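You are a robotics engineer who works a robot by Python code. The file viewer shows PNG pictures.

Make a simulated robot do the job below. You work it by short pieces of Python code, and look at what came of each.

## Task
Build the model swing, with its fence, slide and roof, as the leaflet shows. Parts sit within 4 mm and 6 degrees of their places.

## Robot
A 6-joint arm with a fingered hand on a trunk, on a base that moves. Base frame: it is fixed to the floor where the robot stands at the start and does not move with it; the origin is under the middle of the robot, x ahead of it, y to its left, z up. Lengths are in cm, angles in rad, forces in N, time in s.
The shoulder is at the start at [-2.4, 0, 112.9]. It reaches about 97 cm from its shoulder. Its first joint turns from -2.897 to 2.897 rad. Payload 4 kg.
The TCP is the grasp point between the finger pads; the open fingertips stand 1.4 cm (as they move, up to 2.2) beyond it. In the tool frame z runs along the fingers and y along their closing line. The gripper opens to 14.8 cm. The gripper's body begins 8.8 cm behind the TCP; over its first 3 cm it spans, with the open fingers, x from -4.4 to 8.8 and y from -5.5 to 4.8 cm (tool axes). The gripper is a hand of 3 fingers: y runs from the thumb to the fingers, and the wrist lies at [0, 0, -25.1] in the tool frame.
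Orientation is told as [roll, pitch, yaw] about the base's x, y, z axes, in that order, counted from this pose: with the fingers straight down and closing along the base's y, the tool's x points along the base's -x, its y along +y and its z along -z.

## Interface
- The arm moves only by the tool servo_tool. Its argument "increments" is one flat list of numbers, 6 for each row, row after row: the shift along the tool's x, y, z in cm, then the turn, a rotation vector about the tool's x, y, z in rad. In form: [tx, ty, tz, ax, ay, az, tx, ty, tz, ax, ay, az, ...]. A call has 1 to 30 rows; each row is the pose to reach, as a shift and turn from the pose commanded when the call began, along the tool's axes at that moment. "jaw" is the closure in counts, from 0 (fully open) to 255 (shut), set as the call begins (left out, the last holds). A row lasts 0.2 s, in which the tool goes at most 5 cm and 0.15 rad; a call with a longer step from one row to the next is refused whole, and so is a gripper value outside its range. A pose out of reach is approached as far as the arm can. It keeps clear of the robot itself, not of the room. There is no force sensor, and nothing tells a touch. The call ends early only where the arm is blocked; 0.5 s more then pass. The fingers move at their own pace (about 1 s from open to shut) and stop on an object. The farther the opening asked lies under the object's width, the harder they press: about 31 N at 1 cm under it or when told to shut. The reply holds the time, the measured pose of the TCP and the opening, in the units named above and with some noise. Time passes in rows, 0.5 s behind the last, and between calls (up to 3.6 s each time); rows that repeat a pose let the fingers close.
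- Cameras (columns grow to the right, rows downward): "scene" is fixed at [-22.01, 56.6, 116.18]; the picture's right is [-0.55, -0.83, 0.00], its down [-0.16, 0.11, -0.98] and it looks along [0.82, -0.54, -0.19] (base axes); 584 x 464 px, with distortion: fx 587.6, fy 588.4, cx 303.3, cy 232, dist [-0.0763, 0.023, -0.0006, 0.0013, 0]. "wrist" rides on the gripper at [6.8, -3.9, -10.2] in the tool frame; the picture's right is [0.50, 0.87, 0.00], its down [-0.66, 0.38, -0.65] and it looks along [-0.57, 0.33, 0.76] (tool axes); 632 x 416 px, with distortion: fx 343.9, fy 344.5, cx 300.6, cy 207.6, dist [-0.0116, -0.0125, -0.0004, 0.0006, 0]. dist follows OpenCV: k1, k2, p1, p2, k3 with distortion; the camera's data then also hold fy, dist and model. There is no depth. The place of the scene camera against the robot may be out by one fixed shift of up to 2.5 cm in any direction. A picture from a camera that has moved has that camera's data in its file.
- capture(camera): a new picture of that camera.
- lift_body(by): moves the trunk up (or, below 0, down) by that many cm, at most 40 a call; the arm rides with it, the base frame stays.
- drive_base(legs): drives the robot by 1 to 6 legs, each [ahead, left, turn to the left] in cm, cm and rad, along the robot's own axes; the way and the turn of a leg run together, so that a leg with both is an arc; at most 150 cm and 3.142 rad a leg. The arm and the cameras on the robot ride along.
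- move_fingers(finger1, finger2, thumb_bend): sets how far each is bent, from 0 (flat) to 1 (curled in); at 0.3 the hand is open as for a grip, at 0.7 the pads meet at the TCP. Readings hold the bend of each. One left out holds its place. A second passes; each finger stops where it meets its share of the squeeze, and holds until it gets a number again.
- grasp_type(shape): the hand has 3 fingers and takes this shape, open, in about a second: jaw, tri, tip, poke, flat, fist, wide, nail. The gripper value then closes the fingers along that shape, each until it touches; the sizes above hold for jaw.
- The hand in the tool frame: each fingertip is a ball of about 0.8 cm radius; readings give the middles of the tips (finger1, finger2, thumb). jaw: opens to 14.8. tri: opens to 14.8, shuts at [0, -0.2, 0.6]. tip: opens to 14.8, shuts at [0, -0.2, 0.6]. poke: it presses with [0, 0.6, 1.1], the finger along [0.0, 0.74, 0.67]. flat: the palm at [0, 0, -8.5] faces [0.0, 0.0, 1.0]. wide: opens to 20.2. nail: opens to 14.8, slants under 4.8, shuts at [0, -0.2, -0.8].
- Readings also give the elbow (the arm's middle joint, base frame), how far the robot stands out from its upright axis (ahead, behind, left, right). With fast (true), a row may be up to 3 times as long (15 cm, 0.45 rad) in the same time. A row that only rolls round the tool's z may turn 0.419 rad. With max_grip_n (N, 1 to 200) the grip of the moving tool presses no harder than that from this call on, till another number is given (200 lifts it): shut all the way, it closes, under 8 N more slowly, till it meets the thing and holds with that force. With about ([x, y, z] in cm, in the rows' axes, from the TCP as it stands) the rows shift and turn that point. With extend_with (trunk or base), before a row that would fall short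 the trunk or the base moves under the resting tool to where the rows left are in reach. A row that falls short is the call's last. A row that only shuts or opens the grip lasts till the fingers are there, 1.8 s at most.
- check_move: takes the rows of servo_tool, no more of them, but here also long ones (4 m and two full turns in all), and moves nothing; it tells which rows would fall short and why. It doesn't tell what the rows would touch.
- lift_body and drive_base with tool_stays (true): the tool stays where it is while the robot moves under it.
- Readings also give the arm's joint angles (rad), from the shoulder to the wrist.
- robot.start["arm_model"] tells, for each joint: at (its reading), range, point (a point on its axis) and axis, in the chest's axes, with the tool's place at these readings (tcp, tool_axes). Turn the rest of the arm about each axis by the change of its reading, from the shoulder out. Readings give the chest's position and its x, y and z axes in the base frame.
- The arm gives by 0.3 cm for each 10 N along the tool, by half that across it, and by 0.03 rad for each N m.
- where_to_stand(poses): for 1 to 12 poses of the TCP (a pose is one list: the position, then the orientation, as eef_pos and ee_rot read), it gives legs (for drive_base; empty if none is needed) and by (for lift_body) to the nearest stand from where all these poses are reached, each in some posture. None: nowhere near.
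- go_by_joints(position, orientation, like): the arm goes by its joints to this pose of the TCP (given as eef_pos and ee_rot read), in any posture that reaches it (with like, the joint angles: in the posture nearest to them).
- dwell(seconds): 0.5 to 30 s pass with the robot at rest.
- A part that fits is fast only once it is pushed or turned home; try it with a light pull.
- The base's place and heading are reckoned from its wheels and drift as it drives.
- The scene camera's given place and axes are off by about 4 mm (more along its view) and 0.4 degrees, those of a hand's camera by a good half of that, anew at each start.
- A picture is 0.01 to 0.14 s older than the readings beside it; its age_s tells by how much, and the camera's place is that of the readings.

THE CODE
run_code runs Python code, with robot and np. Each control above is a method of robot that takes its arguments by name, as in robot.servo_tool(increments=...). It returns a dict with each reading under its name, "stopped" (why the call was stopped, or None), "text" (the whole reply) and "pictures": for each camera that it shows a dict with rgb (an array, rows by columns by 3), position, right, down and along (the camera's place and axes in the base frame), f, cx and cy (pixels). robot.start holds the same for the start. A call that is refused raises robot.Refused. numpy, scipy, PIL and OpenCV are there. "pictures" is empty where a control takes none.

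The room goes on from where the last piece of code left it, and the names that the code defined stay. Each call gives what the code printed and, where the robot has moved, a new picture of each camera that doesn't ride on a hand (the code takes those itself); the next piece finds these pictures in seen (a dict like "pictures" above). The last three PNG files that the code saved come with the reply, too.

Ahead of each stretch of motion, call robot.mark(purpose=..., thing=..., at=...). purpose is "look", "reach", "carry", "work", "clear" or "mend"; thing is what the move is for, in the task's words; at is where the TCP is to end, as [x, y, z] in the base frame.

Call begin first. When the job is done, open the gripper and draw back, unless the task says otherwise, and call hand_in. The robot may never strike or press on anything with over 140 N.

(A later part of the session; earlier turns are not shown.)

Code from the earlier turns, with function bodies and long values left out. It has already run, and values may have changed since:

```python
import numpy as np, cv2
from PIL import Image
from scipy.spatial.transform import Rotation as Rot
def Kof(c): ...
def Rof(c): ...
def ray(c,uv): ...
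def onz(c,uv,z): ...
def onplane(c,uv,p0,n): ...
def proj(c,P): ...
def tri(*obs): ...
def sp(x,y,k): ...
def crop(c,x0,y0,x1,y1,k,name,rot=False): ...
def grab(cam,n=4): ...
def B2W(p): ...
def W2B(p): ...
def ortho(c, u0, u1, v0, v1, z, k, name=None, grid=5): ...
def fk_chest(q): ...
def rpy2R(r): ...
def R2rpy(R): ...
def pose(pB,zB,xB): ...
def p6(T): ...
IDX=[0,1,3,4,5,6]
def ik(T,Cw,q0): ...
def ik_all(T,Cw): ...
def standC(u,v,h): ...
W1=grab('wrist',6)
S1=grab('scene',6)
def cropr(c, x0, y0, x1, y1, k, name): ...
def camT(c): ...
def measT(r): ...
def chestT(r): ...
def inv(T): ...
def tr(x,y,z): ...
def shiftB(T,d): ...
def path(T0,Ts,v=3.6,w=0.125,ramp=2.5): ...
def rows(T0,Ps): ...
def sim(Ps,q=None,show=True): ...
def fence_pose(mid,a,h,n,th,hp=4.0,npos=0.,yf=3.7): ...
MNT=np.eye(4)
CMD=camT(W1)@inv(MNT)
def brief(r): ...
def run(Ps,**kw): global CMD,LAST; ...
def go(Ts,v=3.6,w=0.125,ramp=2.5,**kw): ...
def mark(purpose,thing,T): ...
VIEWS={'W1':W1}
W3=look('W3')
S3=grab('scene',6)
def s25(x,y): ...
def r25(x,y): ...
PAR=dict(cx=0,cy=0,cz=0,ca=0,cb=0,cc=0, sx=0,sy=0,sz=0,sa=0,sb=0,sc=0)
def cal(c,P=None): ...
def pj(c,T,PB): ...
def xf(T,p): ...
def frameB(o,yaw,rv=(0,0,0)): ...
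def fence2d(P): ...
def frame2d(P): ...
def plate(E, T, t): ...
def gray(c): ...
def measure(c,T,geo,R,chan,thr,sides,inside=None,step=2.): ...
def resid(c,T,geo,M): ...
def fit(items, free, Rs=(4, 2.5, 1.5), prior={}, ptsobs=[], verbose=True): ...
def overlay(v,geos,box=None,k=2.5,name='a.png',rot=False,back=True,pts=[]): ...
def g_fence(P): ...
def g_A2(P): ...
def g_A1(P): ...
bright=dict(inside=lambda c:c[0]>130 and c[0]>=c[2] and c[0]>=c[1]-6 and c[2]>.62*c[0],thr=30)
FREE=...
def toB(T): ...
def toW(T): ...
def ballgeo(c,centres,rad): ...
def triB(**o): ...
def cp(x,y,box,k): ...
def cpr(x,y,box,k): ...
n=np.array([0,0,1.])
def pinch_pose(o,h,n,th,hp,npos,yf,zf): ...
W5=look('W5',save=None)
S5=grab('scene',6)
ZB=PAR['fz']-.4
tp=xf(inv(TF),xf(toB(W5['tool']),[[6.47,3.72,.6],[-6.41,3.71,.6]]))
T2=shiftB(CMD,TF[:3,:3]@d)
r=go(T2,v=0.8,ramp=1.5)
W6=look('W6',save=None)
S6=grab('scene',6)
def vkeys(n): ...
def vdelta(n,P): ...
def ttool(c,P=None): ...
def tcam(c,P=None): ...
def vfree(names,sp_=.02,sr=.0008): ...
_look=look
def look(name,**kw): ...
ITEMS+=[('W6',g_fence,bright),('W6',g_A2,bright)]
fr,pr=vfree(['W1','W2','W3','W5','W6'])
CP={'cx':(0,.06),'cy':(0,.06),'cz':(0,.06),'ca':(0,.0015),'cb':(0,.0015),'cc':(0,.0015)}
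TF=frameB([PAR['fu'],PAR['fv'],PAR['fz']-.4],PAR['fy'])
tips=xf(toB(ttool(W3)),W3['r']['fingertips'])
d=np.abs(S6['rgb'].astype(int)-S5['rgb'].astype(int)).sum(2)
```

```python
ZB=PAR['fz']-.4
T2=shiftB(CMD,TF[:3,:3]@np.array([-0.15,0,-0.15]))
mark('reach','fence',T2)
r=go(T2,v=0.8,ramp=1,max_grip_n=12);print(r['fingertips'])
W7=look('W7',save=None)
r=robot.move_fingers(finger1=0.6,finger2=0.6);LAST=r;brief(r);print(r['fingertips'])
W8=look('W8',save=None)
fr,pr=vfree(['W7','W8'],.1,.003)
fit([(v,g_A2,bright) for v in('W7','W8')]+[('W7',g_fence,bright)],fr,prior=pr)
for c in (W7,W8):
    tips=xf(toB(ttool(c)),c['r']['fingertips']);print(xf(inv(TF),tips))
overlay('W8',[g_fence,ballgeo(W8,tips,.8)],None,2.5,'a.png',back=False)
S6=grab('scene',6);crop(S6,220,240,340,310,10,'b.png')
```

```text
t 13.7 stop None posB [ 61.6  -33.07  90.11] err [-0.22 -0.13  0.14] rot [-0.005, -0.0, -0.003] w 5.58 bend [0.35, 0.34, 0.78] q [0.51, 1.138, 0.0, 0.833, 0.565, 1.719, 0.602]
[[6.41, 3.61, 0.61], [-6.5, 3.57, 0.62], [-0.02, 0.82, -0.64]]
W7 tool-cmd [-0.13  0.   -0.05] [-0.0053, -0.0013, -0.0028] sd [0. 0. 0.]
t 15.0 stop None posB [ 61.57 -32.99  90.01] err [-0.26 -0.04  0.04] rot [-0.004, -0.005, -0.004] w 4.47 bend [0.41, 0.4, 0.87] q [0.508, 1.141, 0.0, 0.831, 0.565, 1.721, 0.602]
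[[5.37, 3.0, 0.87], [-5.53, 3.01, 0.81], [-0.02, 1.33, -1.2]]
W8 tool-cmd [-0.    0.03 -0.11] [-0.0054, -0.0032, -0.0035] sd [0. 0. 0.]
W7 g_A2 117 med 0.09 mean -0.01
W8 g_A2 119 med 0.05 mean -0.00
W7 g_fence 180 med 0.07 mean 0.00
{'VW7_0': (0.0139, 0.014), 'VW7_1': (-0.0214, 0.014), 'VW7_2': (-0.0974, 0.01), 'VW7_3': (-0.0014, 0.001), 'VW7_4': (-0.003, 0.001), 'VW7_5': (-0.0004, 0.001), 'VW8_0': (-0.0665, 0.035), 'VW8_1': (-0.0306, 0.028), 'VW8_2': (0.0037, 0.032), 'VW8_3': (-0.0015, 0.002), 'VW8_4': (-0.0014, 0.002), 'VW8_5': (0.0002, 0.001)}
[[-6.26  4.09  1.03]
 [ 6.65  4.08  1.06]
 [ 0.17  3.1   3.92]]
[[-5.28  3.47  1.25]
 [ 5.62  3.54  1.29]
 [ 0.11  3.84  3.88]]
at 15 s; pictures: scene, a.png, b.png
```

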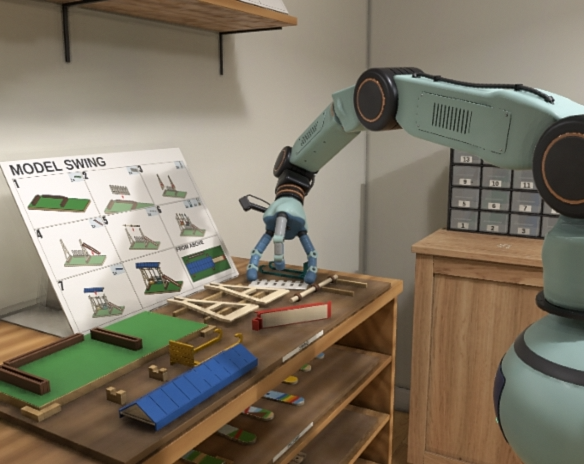

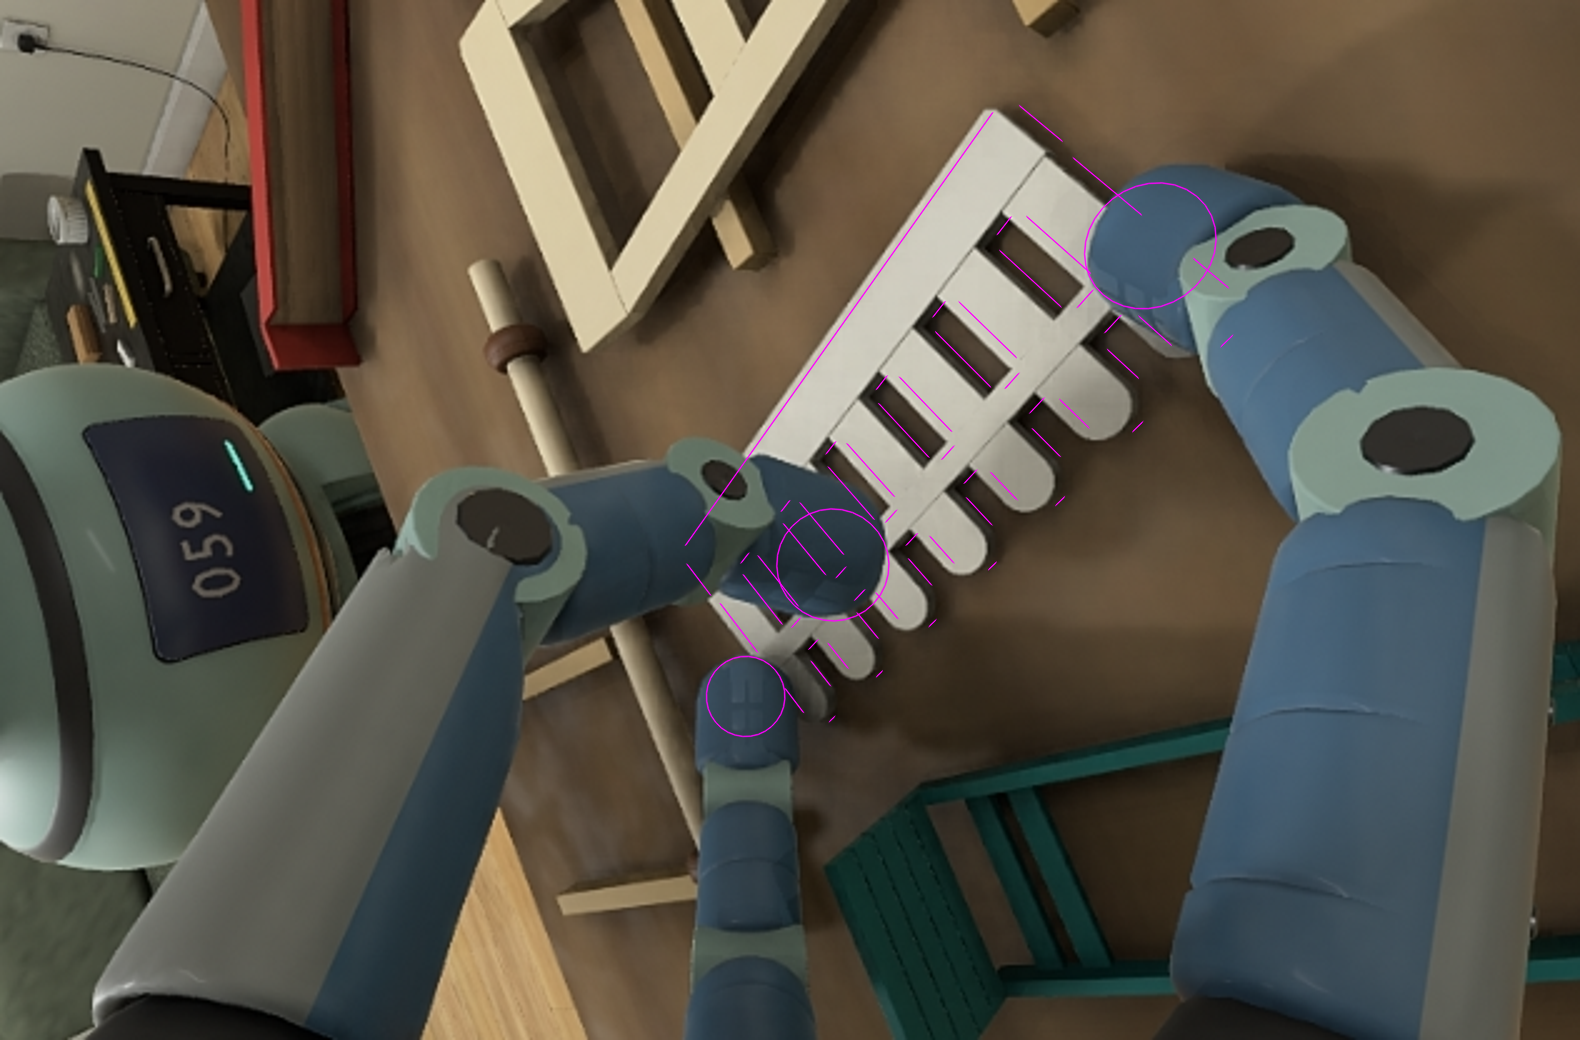

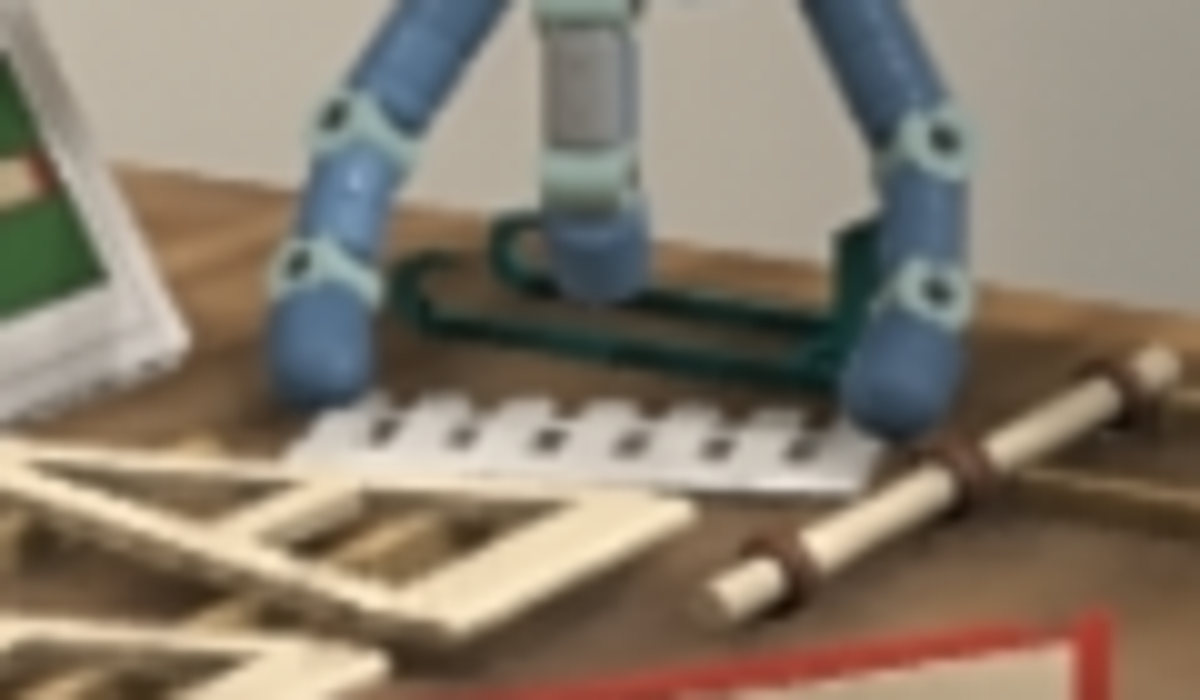

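```python
def toolcam(c):
    d=dict(c);T=inv(ttool(c))@tcam(c);d['position']=T[:3,3];d['right'],d['down'],d['along']=T[:3,0],T[:3,1],T[:3,2];return d
for c,dip,pip in((W3,(126,215),(78,436)),(W5,(400,315),(170,441)),(W6,(615,434),(343,470)),(W8,(722,480),(505,527))):
    tc=toolcam(c);D=onplane(tc,s25(*dip),[.85,0,0],[1,0,0]);P_=onplane(tc,s25(*pip),[1.,0,0],[1,0,0]);t=np.array(c['r']['fingertips'][2])
    print(c['r']['bend'][2],'tip',t,'dip',D,'pip',P_,np.linalg.norm((t-D)[1:]),np.linalg.norm((D-P_)[1:]),'slant',np.degrees(np.arctan2((t-D)[1],(t-D)[2])))
fit([('W8',g_fence,bright)],['fu','fv','fy'],Rs=(6,4,2))
TF=frameB([PAR['fu'],PAR['fv'],ZB],PAR['fy']);h=TF[:3,1]
def pair_pose(o,h,n,th,hp,npos,rf,zf):
    # thumb + finger2 pinch; idle finger1 on the +h side
    z=-(np.cos(th)*n+np.sin(th)*h);e=np.cos(th)*h-np.sin(th)*n   # e: direction of finger1 (30 deg in the tool frame)
    x=Rot.from_rotvec(-z*np.pi/6).apply(e)
    return pose(o+hp*h+npos*n+rf/2*e-zf*z,z,x)
TILT=np.radians(6)
Tp=pair_pose(TF[:3,3],h,n,TILT,4.0,0.8,7.4,.62)
rr=7.4;tt=np.array([[rr*.866,rr/2,.62],[-rr*.866,rr/2,.62],[0,-rr,.62]])
print(xf(inv(TF),xf(toB(Tp),tt)), W2B((Tp@MNT)[:3,3]))
Ps=path(CMD,[shiftB(CMD,[0,0,3]),shiftB(Tp,[0,0,5])]);Q=sim(Ps)
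Tpl=pair_pose(np.array([71,13,87.]),np.array([0,0,1.]),np.array([-1.,0,0]),TILT,4.0,0.8,7.1,.62)
print(W2B(Tpl[:3,3]),W2B((Tpl@MNT)[:3,3]),W2B((Tpl@tr(0,0,-25.1))[:3,3]))
Q=sim(path(Tp,[shiftB(Tp,[-2,2,10]),shiftB(Tpl,[-4,0,9]),Tpl]),Q[-1]);print(Q[::3][:,IDX])
```

```text
0.3 tip [ 0.06 -8.21  0.57] dip [ 0.85 -7.77 -1.65] pip [ 1.   -6.52 -4.8 ] 2.2588228253282434 3.388321083429568 slant -11.221405208236453
0.39 tip [-0.05 -4.22  0.84] dip [ 0.85 -5.1  -1.25] pip [ 1.  -6.  -4.5] 2.2661844405237344 3.374867480351961 slant 22.745572998954003
0.66 tip [ 0.03 -0.97  0.02] dip [ 0.85 -2.38 -1.67] pip [ 1.   -4.77 -4.09] 2.2033069467844264 3.3928642948171595 slant 39.94044673779859
0.87 tip [-0.02  1.33 -1.2 ] dip [ 0.85 -0.93 -1.64] pip [ 1.   -3.28 -4.01] 2.3002208934374466 3.3436229569619487 slant 79.03289329926753
W8 g_fence 157 med 0.08 mean -0.03
{'fu': (60.9802, 0.004), 'fv': (-31.0175, 0.005), 'fy': (3.4662, 0.001)}
[[ 0.   15.04 -0.36]
 [ 6.41  4.    0.8 ]
 [-6.41  4.    0.8 ]] [ 71.43 -40.89  96.73]
n 14 maxerr 0.00 maxstep [0.02 0.07 0.1  0.07 0.1  0.14] end [0.41 0.76 1.31 0.15 1.03 1.8 ] min|q6| 1.03 margin 0.25
[69.95 13.   94.6 ] [60.25 19.75 99.54] [44.99 13.   97.22]
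n 25 maxerr 11.45 maxstep [0.1  0.1  0.14 0.48 0.16 0.49] end [-0.72  0.83  1.5  -1.71  0.89  3.  ] min|q6| 0.28 margin 0.00
[[ 0.4   0.82  1.32  0.16  0.95  1.79]
 [ 0.4   0.64  1.4   0.15  1.06  1.82]
 [ 0.27  0.37  1.81  0.05  0.62  1.8 ]
 [-0.01  0.22  2.09 -0.65  0.28  2.51]
 [-0.27  0.22  2.08 -1.17  0.38  3.  ]
 [-0.51  0.31  1.94 -1.28  0.57  3.  ]
 [-0.71  0.48  1.77 -1.51  0.78  3.  ]
 [-0.75  0.67  1.64 -1.71  0.89  3.  ]
 [-0.72  0.83  1.5  -1.71  0.89  3.  ]]
at 15 s; pictures: none, as the robot has not moved
```

```python
TILT=np.radians(12)
Tp=pair_pose(TF[:3,3],h,n,TILT,3.95,0.8,7.4,.62)
Tup=shiftB(CMD,[0,0,4])
mark('mend','fence',Tup)
r=go(Tup,v=2,ramp=1.5)
r=robot.move_fingers(finger1=0.87,finger2=0.34,thumb_bend=0.34);LAST=r;brief(r);print(r['fingertips'])
```

```text
t 16.2 stop None posB [ 61.74 -33.03  93.97] err [-0.09 -0.08  0.  ] rot [-0.002, -0.002, -0.004] w 4.39 bend [0.41, 0.39, 0.88] q [0.511, 1.077, 0.0, 0.845, 0.571, 1.763, 0.627]
t 17.5 stop None posB [ 61.74 -33.02  93.94] err [-0.08 -0.08 -0.03] rot [-0.002, -0.003, -0.006] w 4.49 bend [0.49, 0.33, 0.65] q [0.511, 1.079, 0.0, 0.845, 0.571, 1.763, 0.627]
[[4.15, 2.17, 0.95], [-6.67, 3.7, 0.71], [-0.05, -2.16, 0.8]]
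at 17 s; pictures: scene
```

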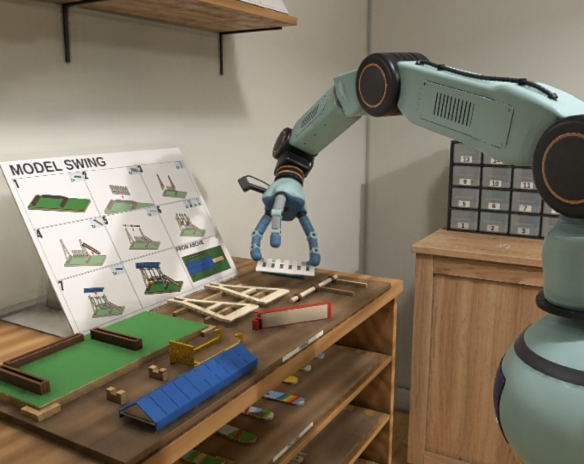

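```python
W9=look('W9',n=2)
S9=grab('scene',4);crop(S9,220,220,340,310,10,'b.png')
```

```text
W9 tool-cmd [-0.01  0.09  0.03] [-0.0062, -0.0023, -0.0044] sd [0. 0. 0.]
at 17 s; pictures: a.png, b.png
```

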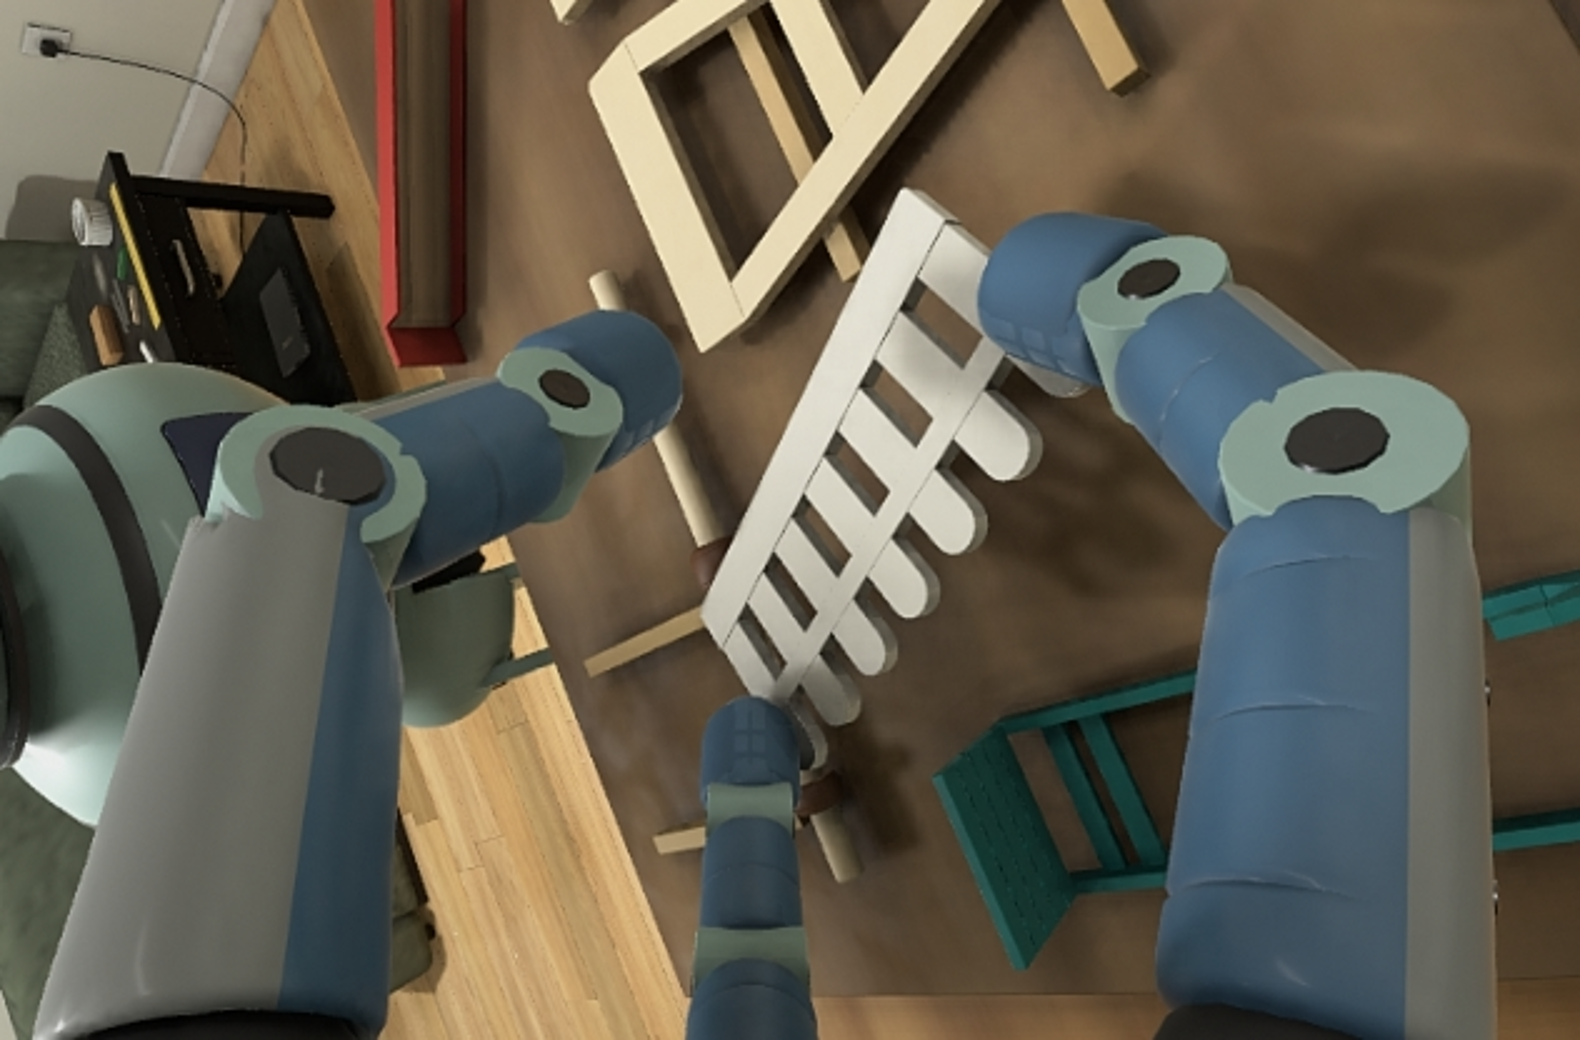

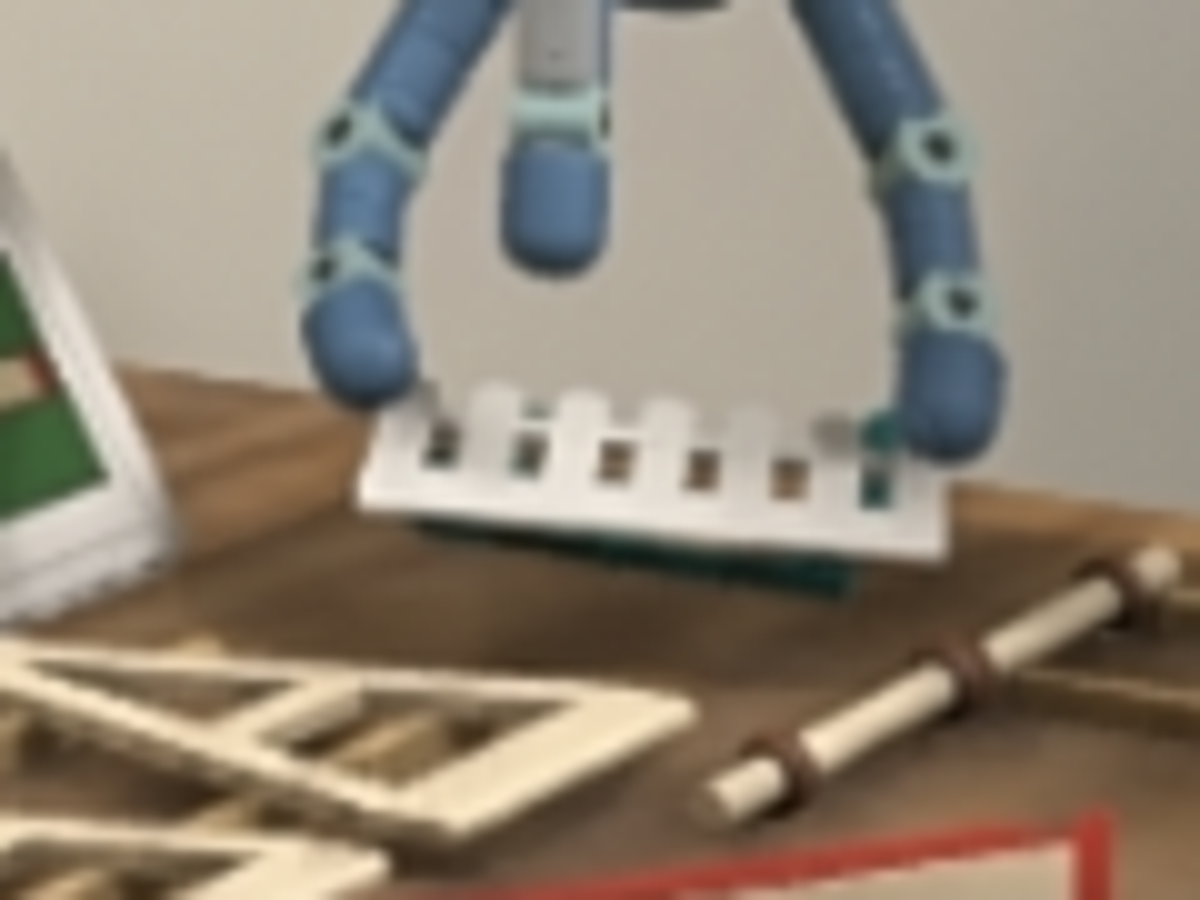

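```python
def T6(x):
    T=np.eye(4);T[:3,3]=x[:3];T[:3,:3]=Rot.from_rotvec(x[3:]).as_matrix();return T
HK=['h%d'%i for i in range(6)]
HELD={}
def set_held(Trel):
    HELD['T0']=Trel.copy()
    for k in HK:PAR[k]=0.
def relT(P=None):
    P=PAR if P is None else P
    return HELD['T0']@T6([P[k] for k in HK])
def heldB(v,P=None): return toB(ttool(VIEWS[v],P))@relT(P)
def pnp(v,obj,uv):
    c=VIEWS[v];ok,rv,tv=cv2.solvePnP(np.array(obj,float),np.array(uv,float),Kof(c),np.array(c['dist']),flags=cv2.SOLVEPNP_SQPNP)
    T=T6(np.r_[tv.ravel(),rv.ravel()]);return inv(ttool(c))@tcam(c)@T
PAR.update(fL=11.0)
p_=PAR['fp']
obj=[(-5.5,0.05,.2),(5.5,0.05,.2),(-5.5,1.3,.2),(5.5,1.3,.2),(-2*p_,4.97,.2),(0,4.97,.2),(2*p_,4.97,.2)]
uv=[s25(905,188),s25(702,615),s25(947,220),s25(722,650),s25(1020,470),s25(917,610),s25(845,720)]
set_held(pnp('W9',obj,uv))
def held_geo(v,shape,t):
    def g(P): return plate(shape(P),heldB(v,P),P[t])
    return g
g=held_geo('W9',fence2d,'ft')
fit([('W9',g,bright)],HK,Rs=(4,2.5,1.5))
print(relT());print(heldB('W9'))
print('tips in fence',xf(inv(relT()),W9['r']['fingertips']))
overlay('W9',[g],(250,50,480,330),4.5,'a.png')
```

```text
W9 g 185 med 0.07 mean -0.00
{'h0': (-0.081, 0.017), 'h1': (0.0617, 0.017), 'h2': (0.1068, 0.018), 'h3': (-0.013, 0.003), 'h4': (-0.0014, 0.002), 'h5': (-0.0017, 0.002)}
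[[-0.99  0.11 -0.12 -1.84]
 [ 0.16  0.49 -0.86  1.98]
 [-0.04 -0.87 -0.5   4.72]
 [ 0.    0.    0.    1.  ]]
[[ -0.89   0.41  -0.19  59.43]
 [ -0.44  -0.88   0.18 -31.62]
 [ -0.09   0.24   0.97  89.2 ]
 [  0.     0.     0.     1.  ]]
tips in fence [[-5.75  4.01  1.01]
 [ 5.18  3.79  1.08]
 [-2.27  1.58  5.3 ]]
at 17 s; pictures: a.png
```

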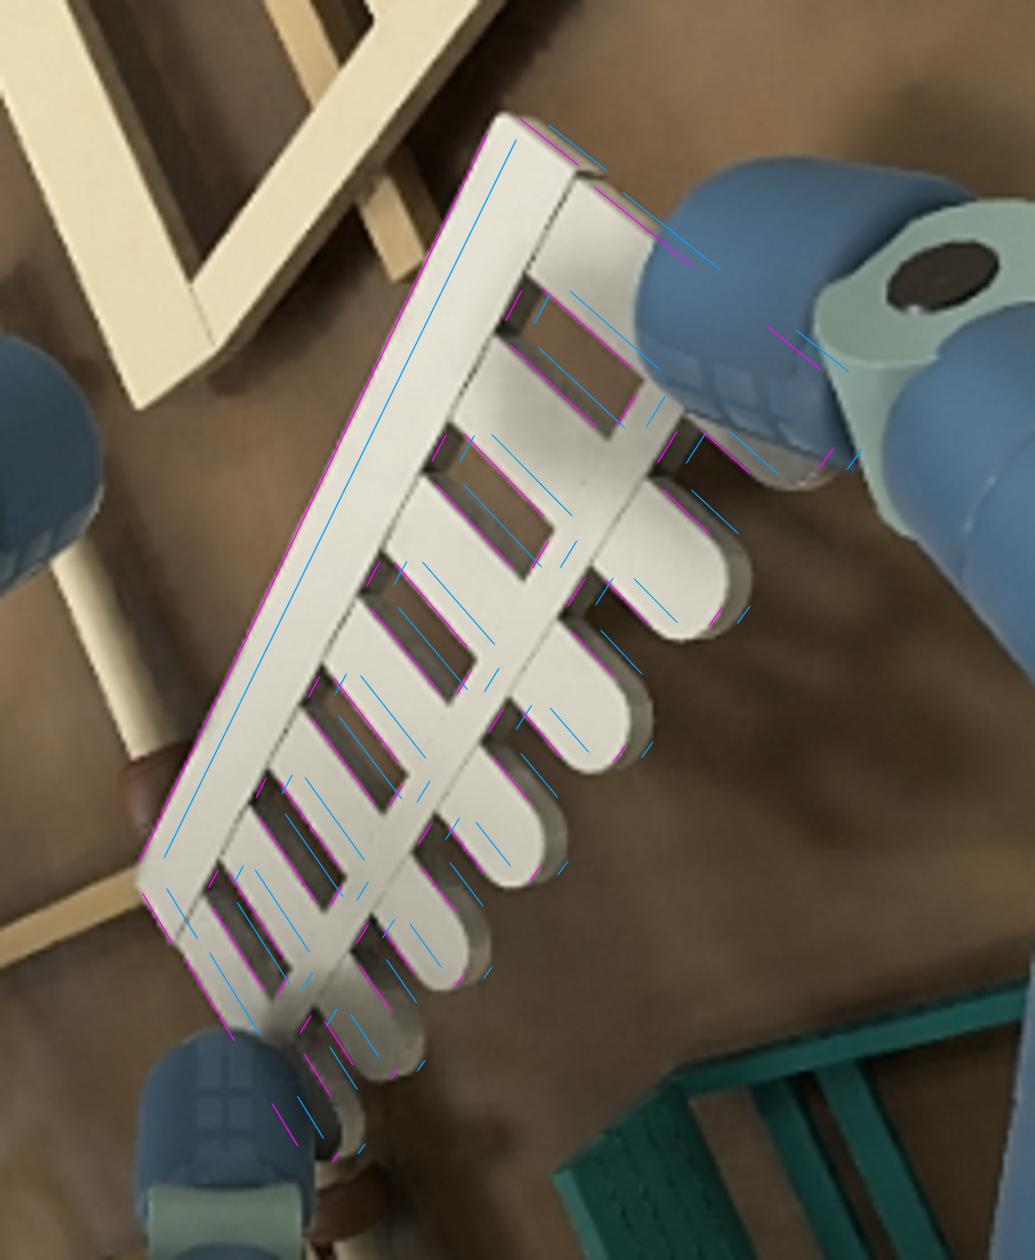

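```python
S9['name']='S9';VIEWS['S9']=S9;S3['name']='S3';S1['name']='S1';VIEWS['S1']=S1
bS=(150,190,380,340)
tips3=xf(toB(ttool(W3)),W3['r']['fingertips'])
def FA(i,x,y): return lambda P: xf(frameB([P['A%du'%i],P['A%dv'%i],P['Az']],P['A%dy'%i]),[x,y,0])
po=[('S3',lambda P:tips3[0],cp(527,392,bS,6),1),('S3',lambda P:tips3[1],cp(968,412,bS,6),1),('S3',lambda P:tips3[2],cp(678,170,bS,6),1),
    ('S3',FA(1,-4,0),cp(483,782,bS,6),1),('S3',FA(1,4,0),cp(655,697,bS,6),1),('S3',FA(2,-4,0),cp(690,673,bS,6),1),('S3',FA(2,4,0),cp(838,604,bS,6),1),('S3',FA(1,-.9,15.6),cp(104,657,bS,6),1),('S3',FA(2,-.9,15.6),cp(326,571,bS,6),1)]
SP={'sa':(0,.004),'sb':(0,.004),'sc':(0,.01)}
SK='sx sy sz sa sb sc'.split()
fit([],SK,Rs=(1,),prior=SP,ptsobs=po)
fit([('S3',g_A1,bright),('S3',g_A2,bright)],SK,Rs=(2,1.5),prior=SP,ptsobs=po[:3])
overlay('S3',[g_A2,g_A1,ballgeo(S3,tips3,.8)],bS,6,'b.png',back=False)
print(W2B(tcam(S3)[:3,3]))
crop(S1,0,300,220,430,7,'a.png')
cropr(W1,120,80,280,200,9,'c.png')
```

```text
{'sx': (-0.0258, 0.358), 'sy': (-1.0327, 0.279), 'sz': (1.4129, 0.267), 'sa': (-0.0009, 0.002), 'sb': (0.0009, 0.002), 'sc': (0.0055, 0.004)}
S3 g_A1 65 med 0.11 mean -0.00
S3 g_A2 47 med 0.22 mean -0.02
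{'sx': (-0.0152, 0.405), 'sy': (-1.0549, 0.25), 'sz': (1.5382, 0.335), 'sa': (-0.0027, 0.002), 'sb': (0.0009, 0.002), 'sc': (0.0051, 0.002)}
[  6.63  59.37 117.72]
at 17 s; pictures: b.png, a.png, c.png
```

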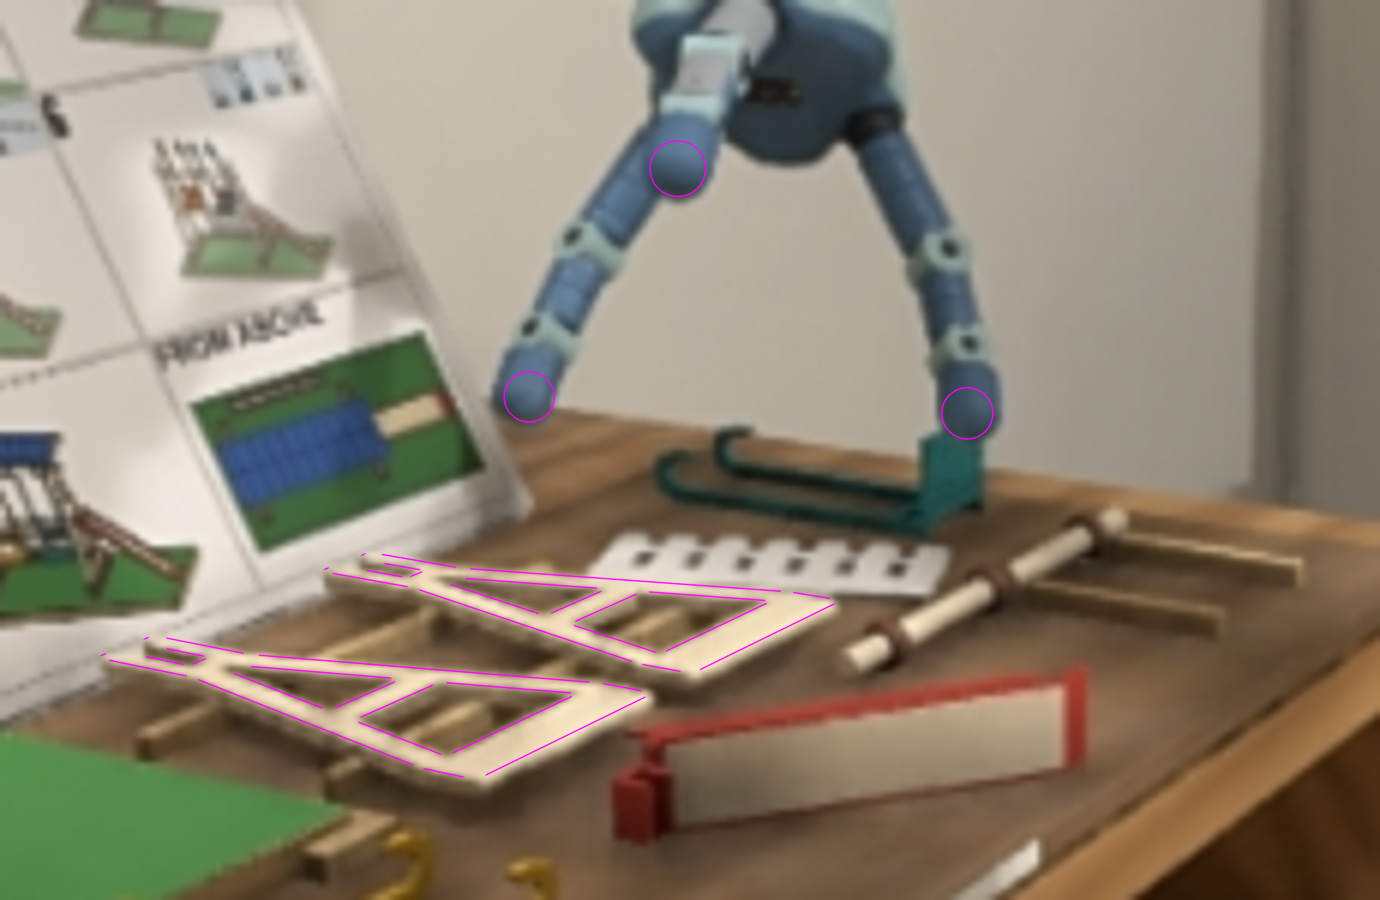

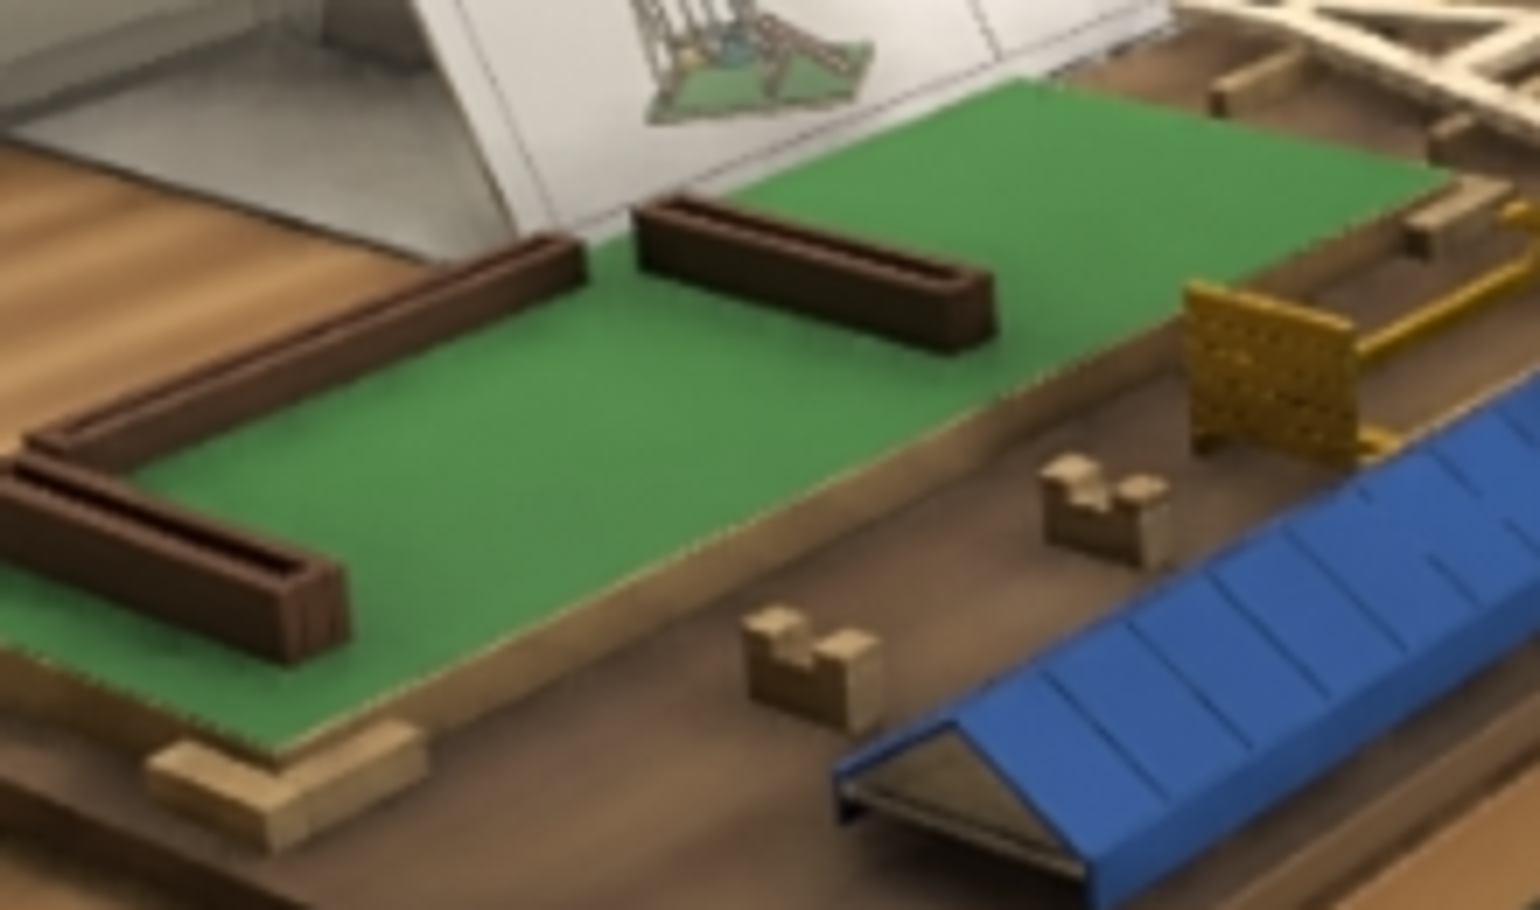

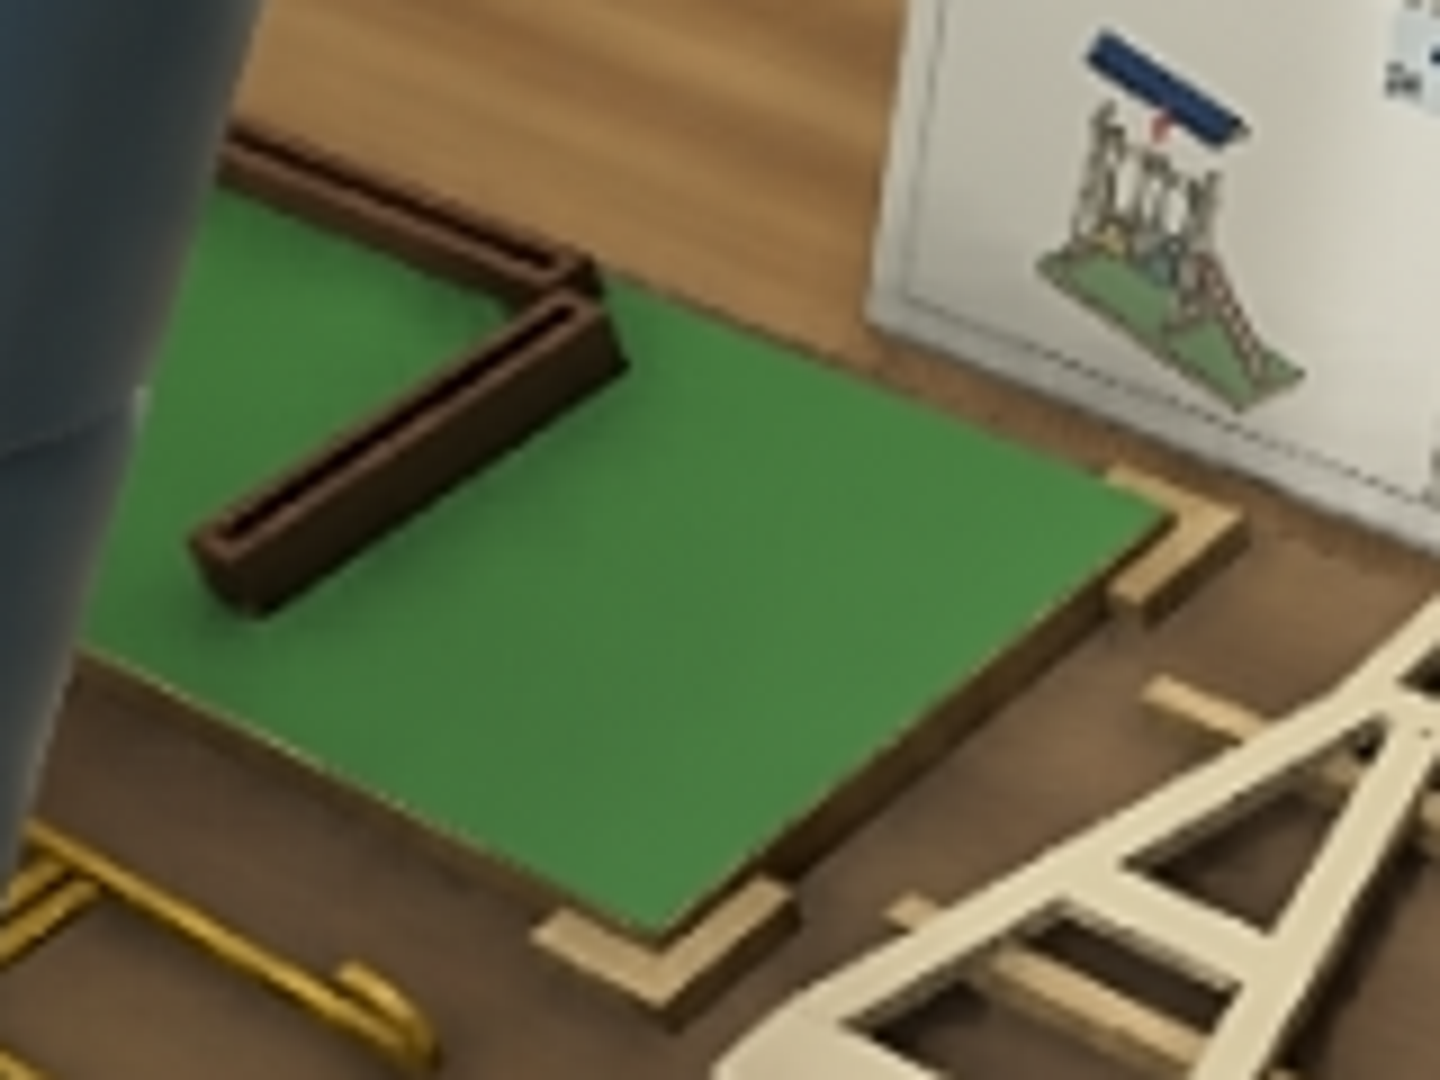

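```python
bs=(0,300,220,430)
def w1(x,y): a,b=sp(x,y,9);return (631-(120+a),415-(80+b))
for nm,a,b in [('plate FR',(1465,176),(655,938)),('plate BR',(1015,76),(1175,513)),('sockR front-left top',(945,290),(187,541)),('sockR front-right top',(995,275),(226,567)),('sockR front-right bot',(998,333),(256,618)),('sockR back-right top',(680,190),(603,303)),('fence sock right-back top',(552,229),(578,248))]:
    print(nm,triB(S1=cp(*a,bs,7),W1=w1(*b)))
cS=cal(S1)
for nm,a,z in [('plate FL',(275,750),87),('sockL FL bot',(290,666),87),('sockL FR bot',(353,638),87),('fsock right front bot',(588,283),87),('fsock left back top',(22,437),88.1),('fsock right front top',(587,243),88.1),('sockL FL top',(280,592),88.5)]:
    print(nm,W2B(onz(cS,cp(*a,bs,7),z)))
```

```text
plate FR (array([58.83, -7.29, 87.12]), array([0.6, 0.7]))
plate BR (array([71.86, -7.57, 87.07]), array([0.4, 0.4]))
sockR front-left top (array([61.26,  5.63, 88.55]), array([0.4, 0.3]))
sockR front-right top (array([61.1 ,  4.47, 88.5 ]), array([0.5, 0.5]))
sockR front-right bot (array([61.15,  4.47, 87.31]), array([0.7, 0.6]))
sockR back-right top (array([69.96,  4.26, 88.62]), array([0.9, 0.7]))
fence sock right-back top (array([71.34,  6.44, 88.29]), array([1.2, 1. ]))
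plate FL [59.51 22.28 87.  ]
sockL FL bot [61.72 20.27 87.  ]
sockL FR bot [61.66 19.08 87.  ]
fsock right front bot [70.7  6.1 87. ]
fsock left back top [71.49 18.23 88.1 ]
fsock right front top [70.12  6.51 88.1 ]
sockL FL top [61.37 20.55 88.5 ]
at 17 s; pictures: none, as the robot has not moved
```

```python
YB=-0.028
def axesB(o,x,y):
    T=np.eye(4);x=np.array(x,float);y=np.array(y,float);x/=np.linalg.norm(x);y=y-x*(x@y);y/=np.linalg.norm(y);T[:3,:3]=np.array([x,y,np.cross(x,y)]).T;T[:3,3]=o;return T
eu=np.array([np.cos(YB),np.sin(YB),0]);ev=np.array([-np.sin(YB),np.cos(YB),0]);ez=np.array([0,0,1.])
FG=axesB([71.0,12.35,87],-ev,ez)
def tool_for(GB,rel=None): return toW(GB)@inv(relT() if rel is None else rel)
Tg=tool_for(FG);Th=shiftB(Tg,[-1.5,0,4.5])
print(toB(Tg),W2B((Tg@MNT)[:3,3]),W2B((Tg@tr(0,0,-25.1))[:3,3]))
print([np.round(q,2).tolist() for q in ik_all(Th,chestT(LAST))])
Ps=path(CMD,[shiftB(CMD,[-1,2,4]),shiftB(Th,[-4,-6,5]),Th]);Q=sim(Ps);print(Q[::2][:,IDX])
# leaflet
print('leaflet BL',triB(S1=cp(530,262,bs,7),W1=w1(868,318)))
print('leaflet TL', [W2B(onplane(cS,(0,163),B2W([0,vv,0]),B2W([0,1,0]))) for vv in (3.5,)], 'TR',W2B(onplane(cS,(179,148),B2W([0,-38,0]),B2W([0,1,0]))))
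```

```text
[[ 0.14  0.86  0.5  67.22]
 [ 0.98 -0.18  0.02 14.41]
 [ 0.11  0.49 -0.87 90.33]
 [ 0.    0.    0.    1.  ]] [59.81 21.53 97.99] [ 54.75  13.86 112.11]
[[-0.6, 0.62, 0.0, 1.63, -0.82, 0.45, 1.44], [-0.6, 0.62, 0.0, 1.63, 2.32, -0.45, -1.7]]
n 20 maxerr 0.00 maxstep [0.1  0.1  0.15 0.27 0.13 0.23] end [-0.6   0.62  1.63 -0.82  0.45  1.44] min|q6| 0.41 margin 0.24
[[ 0.51  1.06  0.86  0.58  1.76  0.64]
 [ 0.48  0.91  1.05  0.56  1.69  0.59]
 [ 0.39  0.71  1.34  0.51  1.43  0.45]
 [ 0.26  0.53  1.58  0.48  1.17  0.36]
 [ 0.1   0.4   1.77  0.42  0.92  0.35]
 [-0.1   0.32  1.88  0.3   0.68  0.44]
 [-0.3   0.31  1.92  0.    0.49  0.71]
 [-0.47  0.35  1.9  -0.5   0.41  1.14]
 [-0.57  0.46  1.79 -0.81  0.44  1.41]
 [-0.6   0.6   1.65 -0.83  0.45  1.44]]
leaflet BL (array([75.43,  3.55, 85.58]), array([0.9, 0.7]))
leaflet TL [array([ 89.53,   3.5 , 111.13])] TR [ 88.89 -38.   111.18]
at 17 s; pictures: none, as the robot has not moved
```

```python
mark('carry','fence',Th)
r=robot.move_fingers(thumb_bend=0.68);LAST=r;brief(r);print(r['fingertips'])
W10=look('W10',n=3,save=None)
g=held_geo('W10',fence2d,'ft');old=relT()
fit([('W10',g,bright)],HK,Rs=(6,4,2.5,1.5))
print(inv(old)@relT());print('tips in fence',xf(inv(relT()),r['fingertips']))
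overlay('W10',[g],None,2.2,'a.png',back=False)
```

```text
t 18.3 stop None posB [ 61.74 -33.02  93.94] err [-0.08 -0.08 -0.03] rot [-0.002, -0.003, -0.006] w 3.81 bend [0.49, 0.33, 0.68] q [0.511, 1.079, 0.0, 0.845, 0.571, 1.763, 0.627]
[[4.05, 2.25, 0.78], [-6.67, 3.7, 0.71], [0.0, -1.25, 0.59]]
W10 tool-cmd [-0.01  0.09  0.03] [-0.0062, -0.0023, -0.0044] sd [0. 0. 0.]
W10 g 186 med 0.07 mean 0.01
{'h0': (-0.0371, 0.017), 'h1': (0.0613, 0.017), 'h2': (0.2425, 0.018), 'h3': (-0.0263, 0.003), 'h4': (0.0004, 0.002), 'h5': (0.0014, 0.002)}
[[ 1.   -0.    0.    0.04]
 [ 0.    1.    0.01 -0.  ]
 [-0.   -0.01  1.    0.14]
 [ 0.    0.    0.    1.  ]]
tips in fence [[-5.67  4.19  0.94]
 [ 5.14  3.76  1.  ]
 [-2.22  2.16  4.5 ]]
at 18 s; pictures: scene, a.png
```

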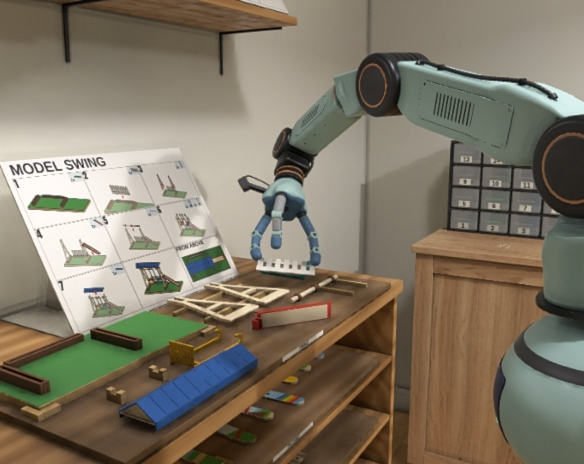

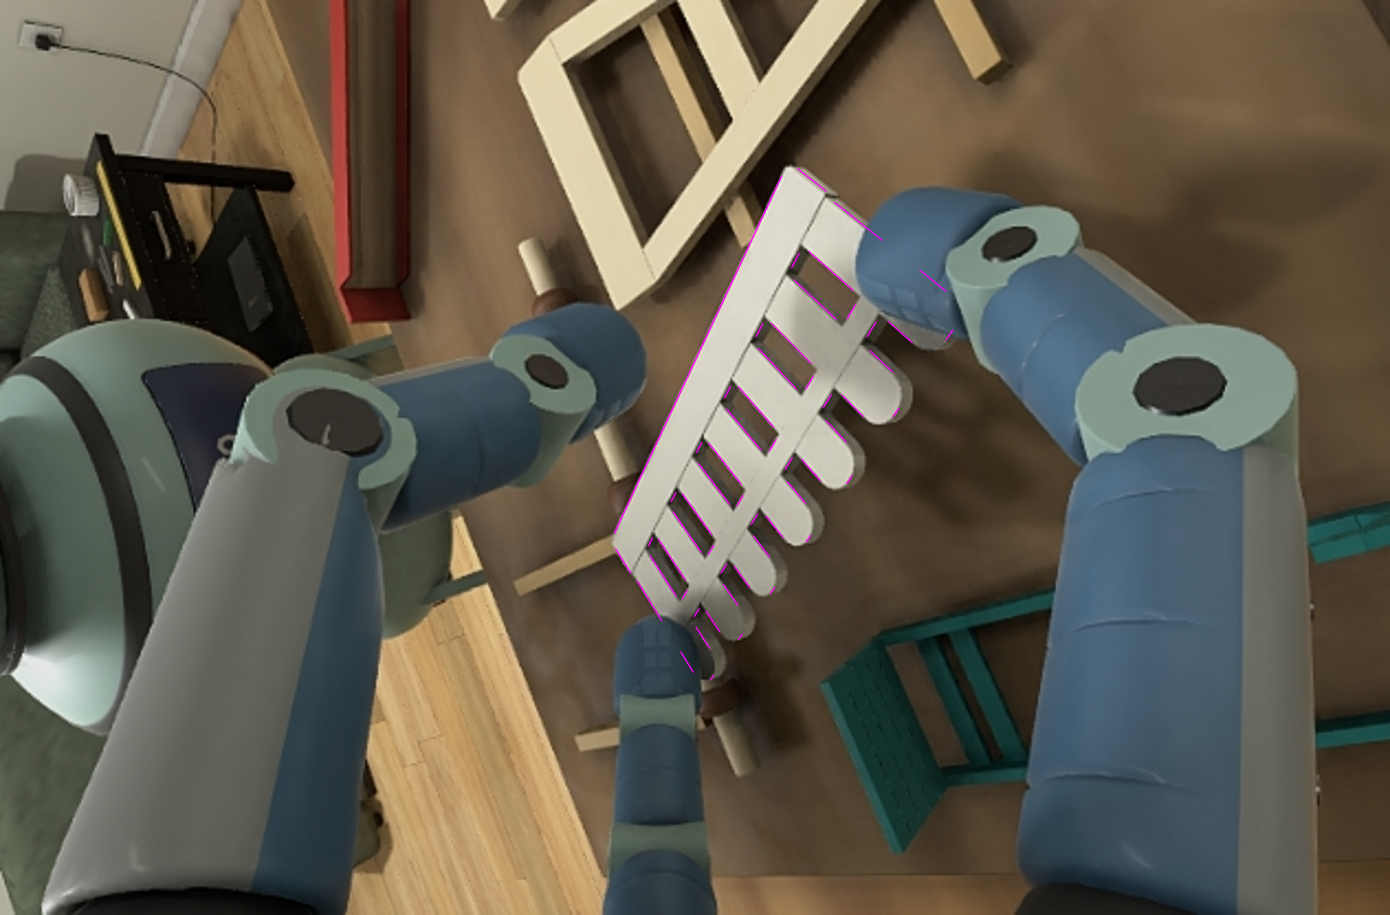

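```python
Tg=tool_for(FG);Th=shiftB(Tg,[-0.8,0,3.5])
Tv=shiftB(Tg,[-5,-6,9])
mark('carry','fence',Tv)
r=go([shiftB(CMD,[-1,2.5,3.5]),Tv],v=3.2,w=.1,ramp=3);print(r['fingertips'])
W11=look('W11',n=5,save=None)
g=held_geo('W11',fence2d,'ft');old=relT()
fit([('W11',g,bright)],HK,Rs=(6,4,2.5,1.5))
print(inv(old)@relT());print('tips in fence',xf(inv(relT()),r['fingertips']))
overlay('W11',[g],None,2.5,'a.png',back=False)
```

```text
t 22.8 stop None posB [62.1   8.5  99.34] err [-0.22  0.05  0.05] rot [0.004, 0.001, -0.002] w 3.82 bend [0.49, 0.34, 0.68] q [-0.546, 0.408, 0.0, 1.868, -0.86, 0.398, 1.44]
[[4.05, 2.25, 0.78], [-6.67, 3.7, 0.71], [0.0, -1.25, 0.59]]
W11 tool-cmd [ 0.08 -0.14  0.12] [0.0028, 0.0001, -0.0019] sd [0. 0. 0.]
W11 g 59 med 0.27 mean -0.04
{'h0': (-1.2205, 0.077), 'h1': (0.9646, 0.114), 'h2': (1.8841, 0.097), 'h3': (-0.1176, 0.028), 'h4': (0.1279, 0.008), 'h5': (-0.1137, 0.028)}
[[ 0.99  0.11  0.13 -1.18]
 [-0.12  0.99  0.08  0.86]
 [-0.12 -0.1   0.99  1.66]
 [ 0.    0.    0.    1.  ]]
tips in fence [[-4.72  2.89 -1.03]
 [ 5.97  3.61  0.43]
 [-1.52  0.9   2.78]]
at 23 s; pictures: scene, a.png
```

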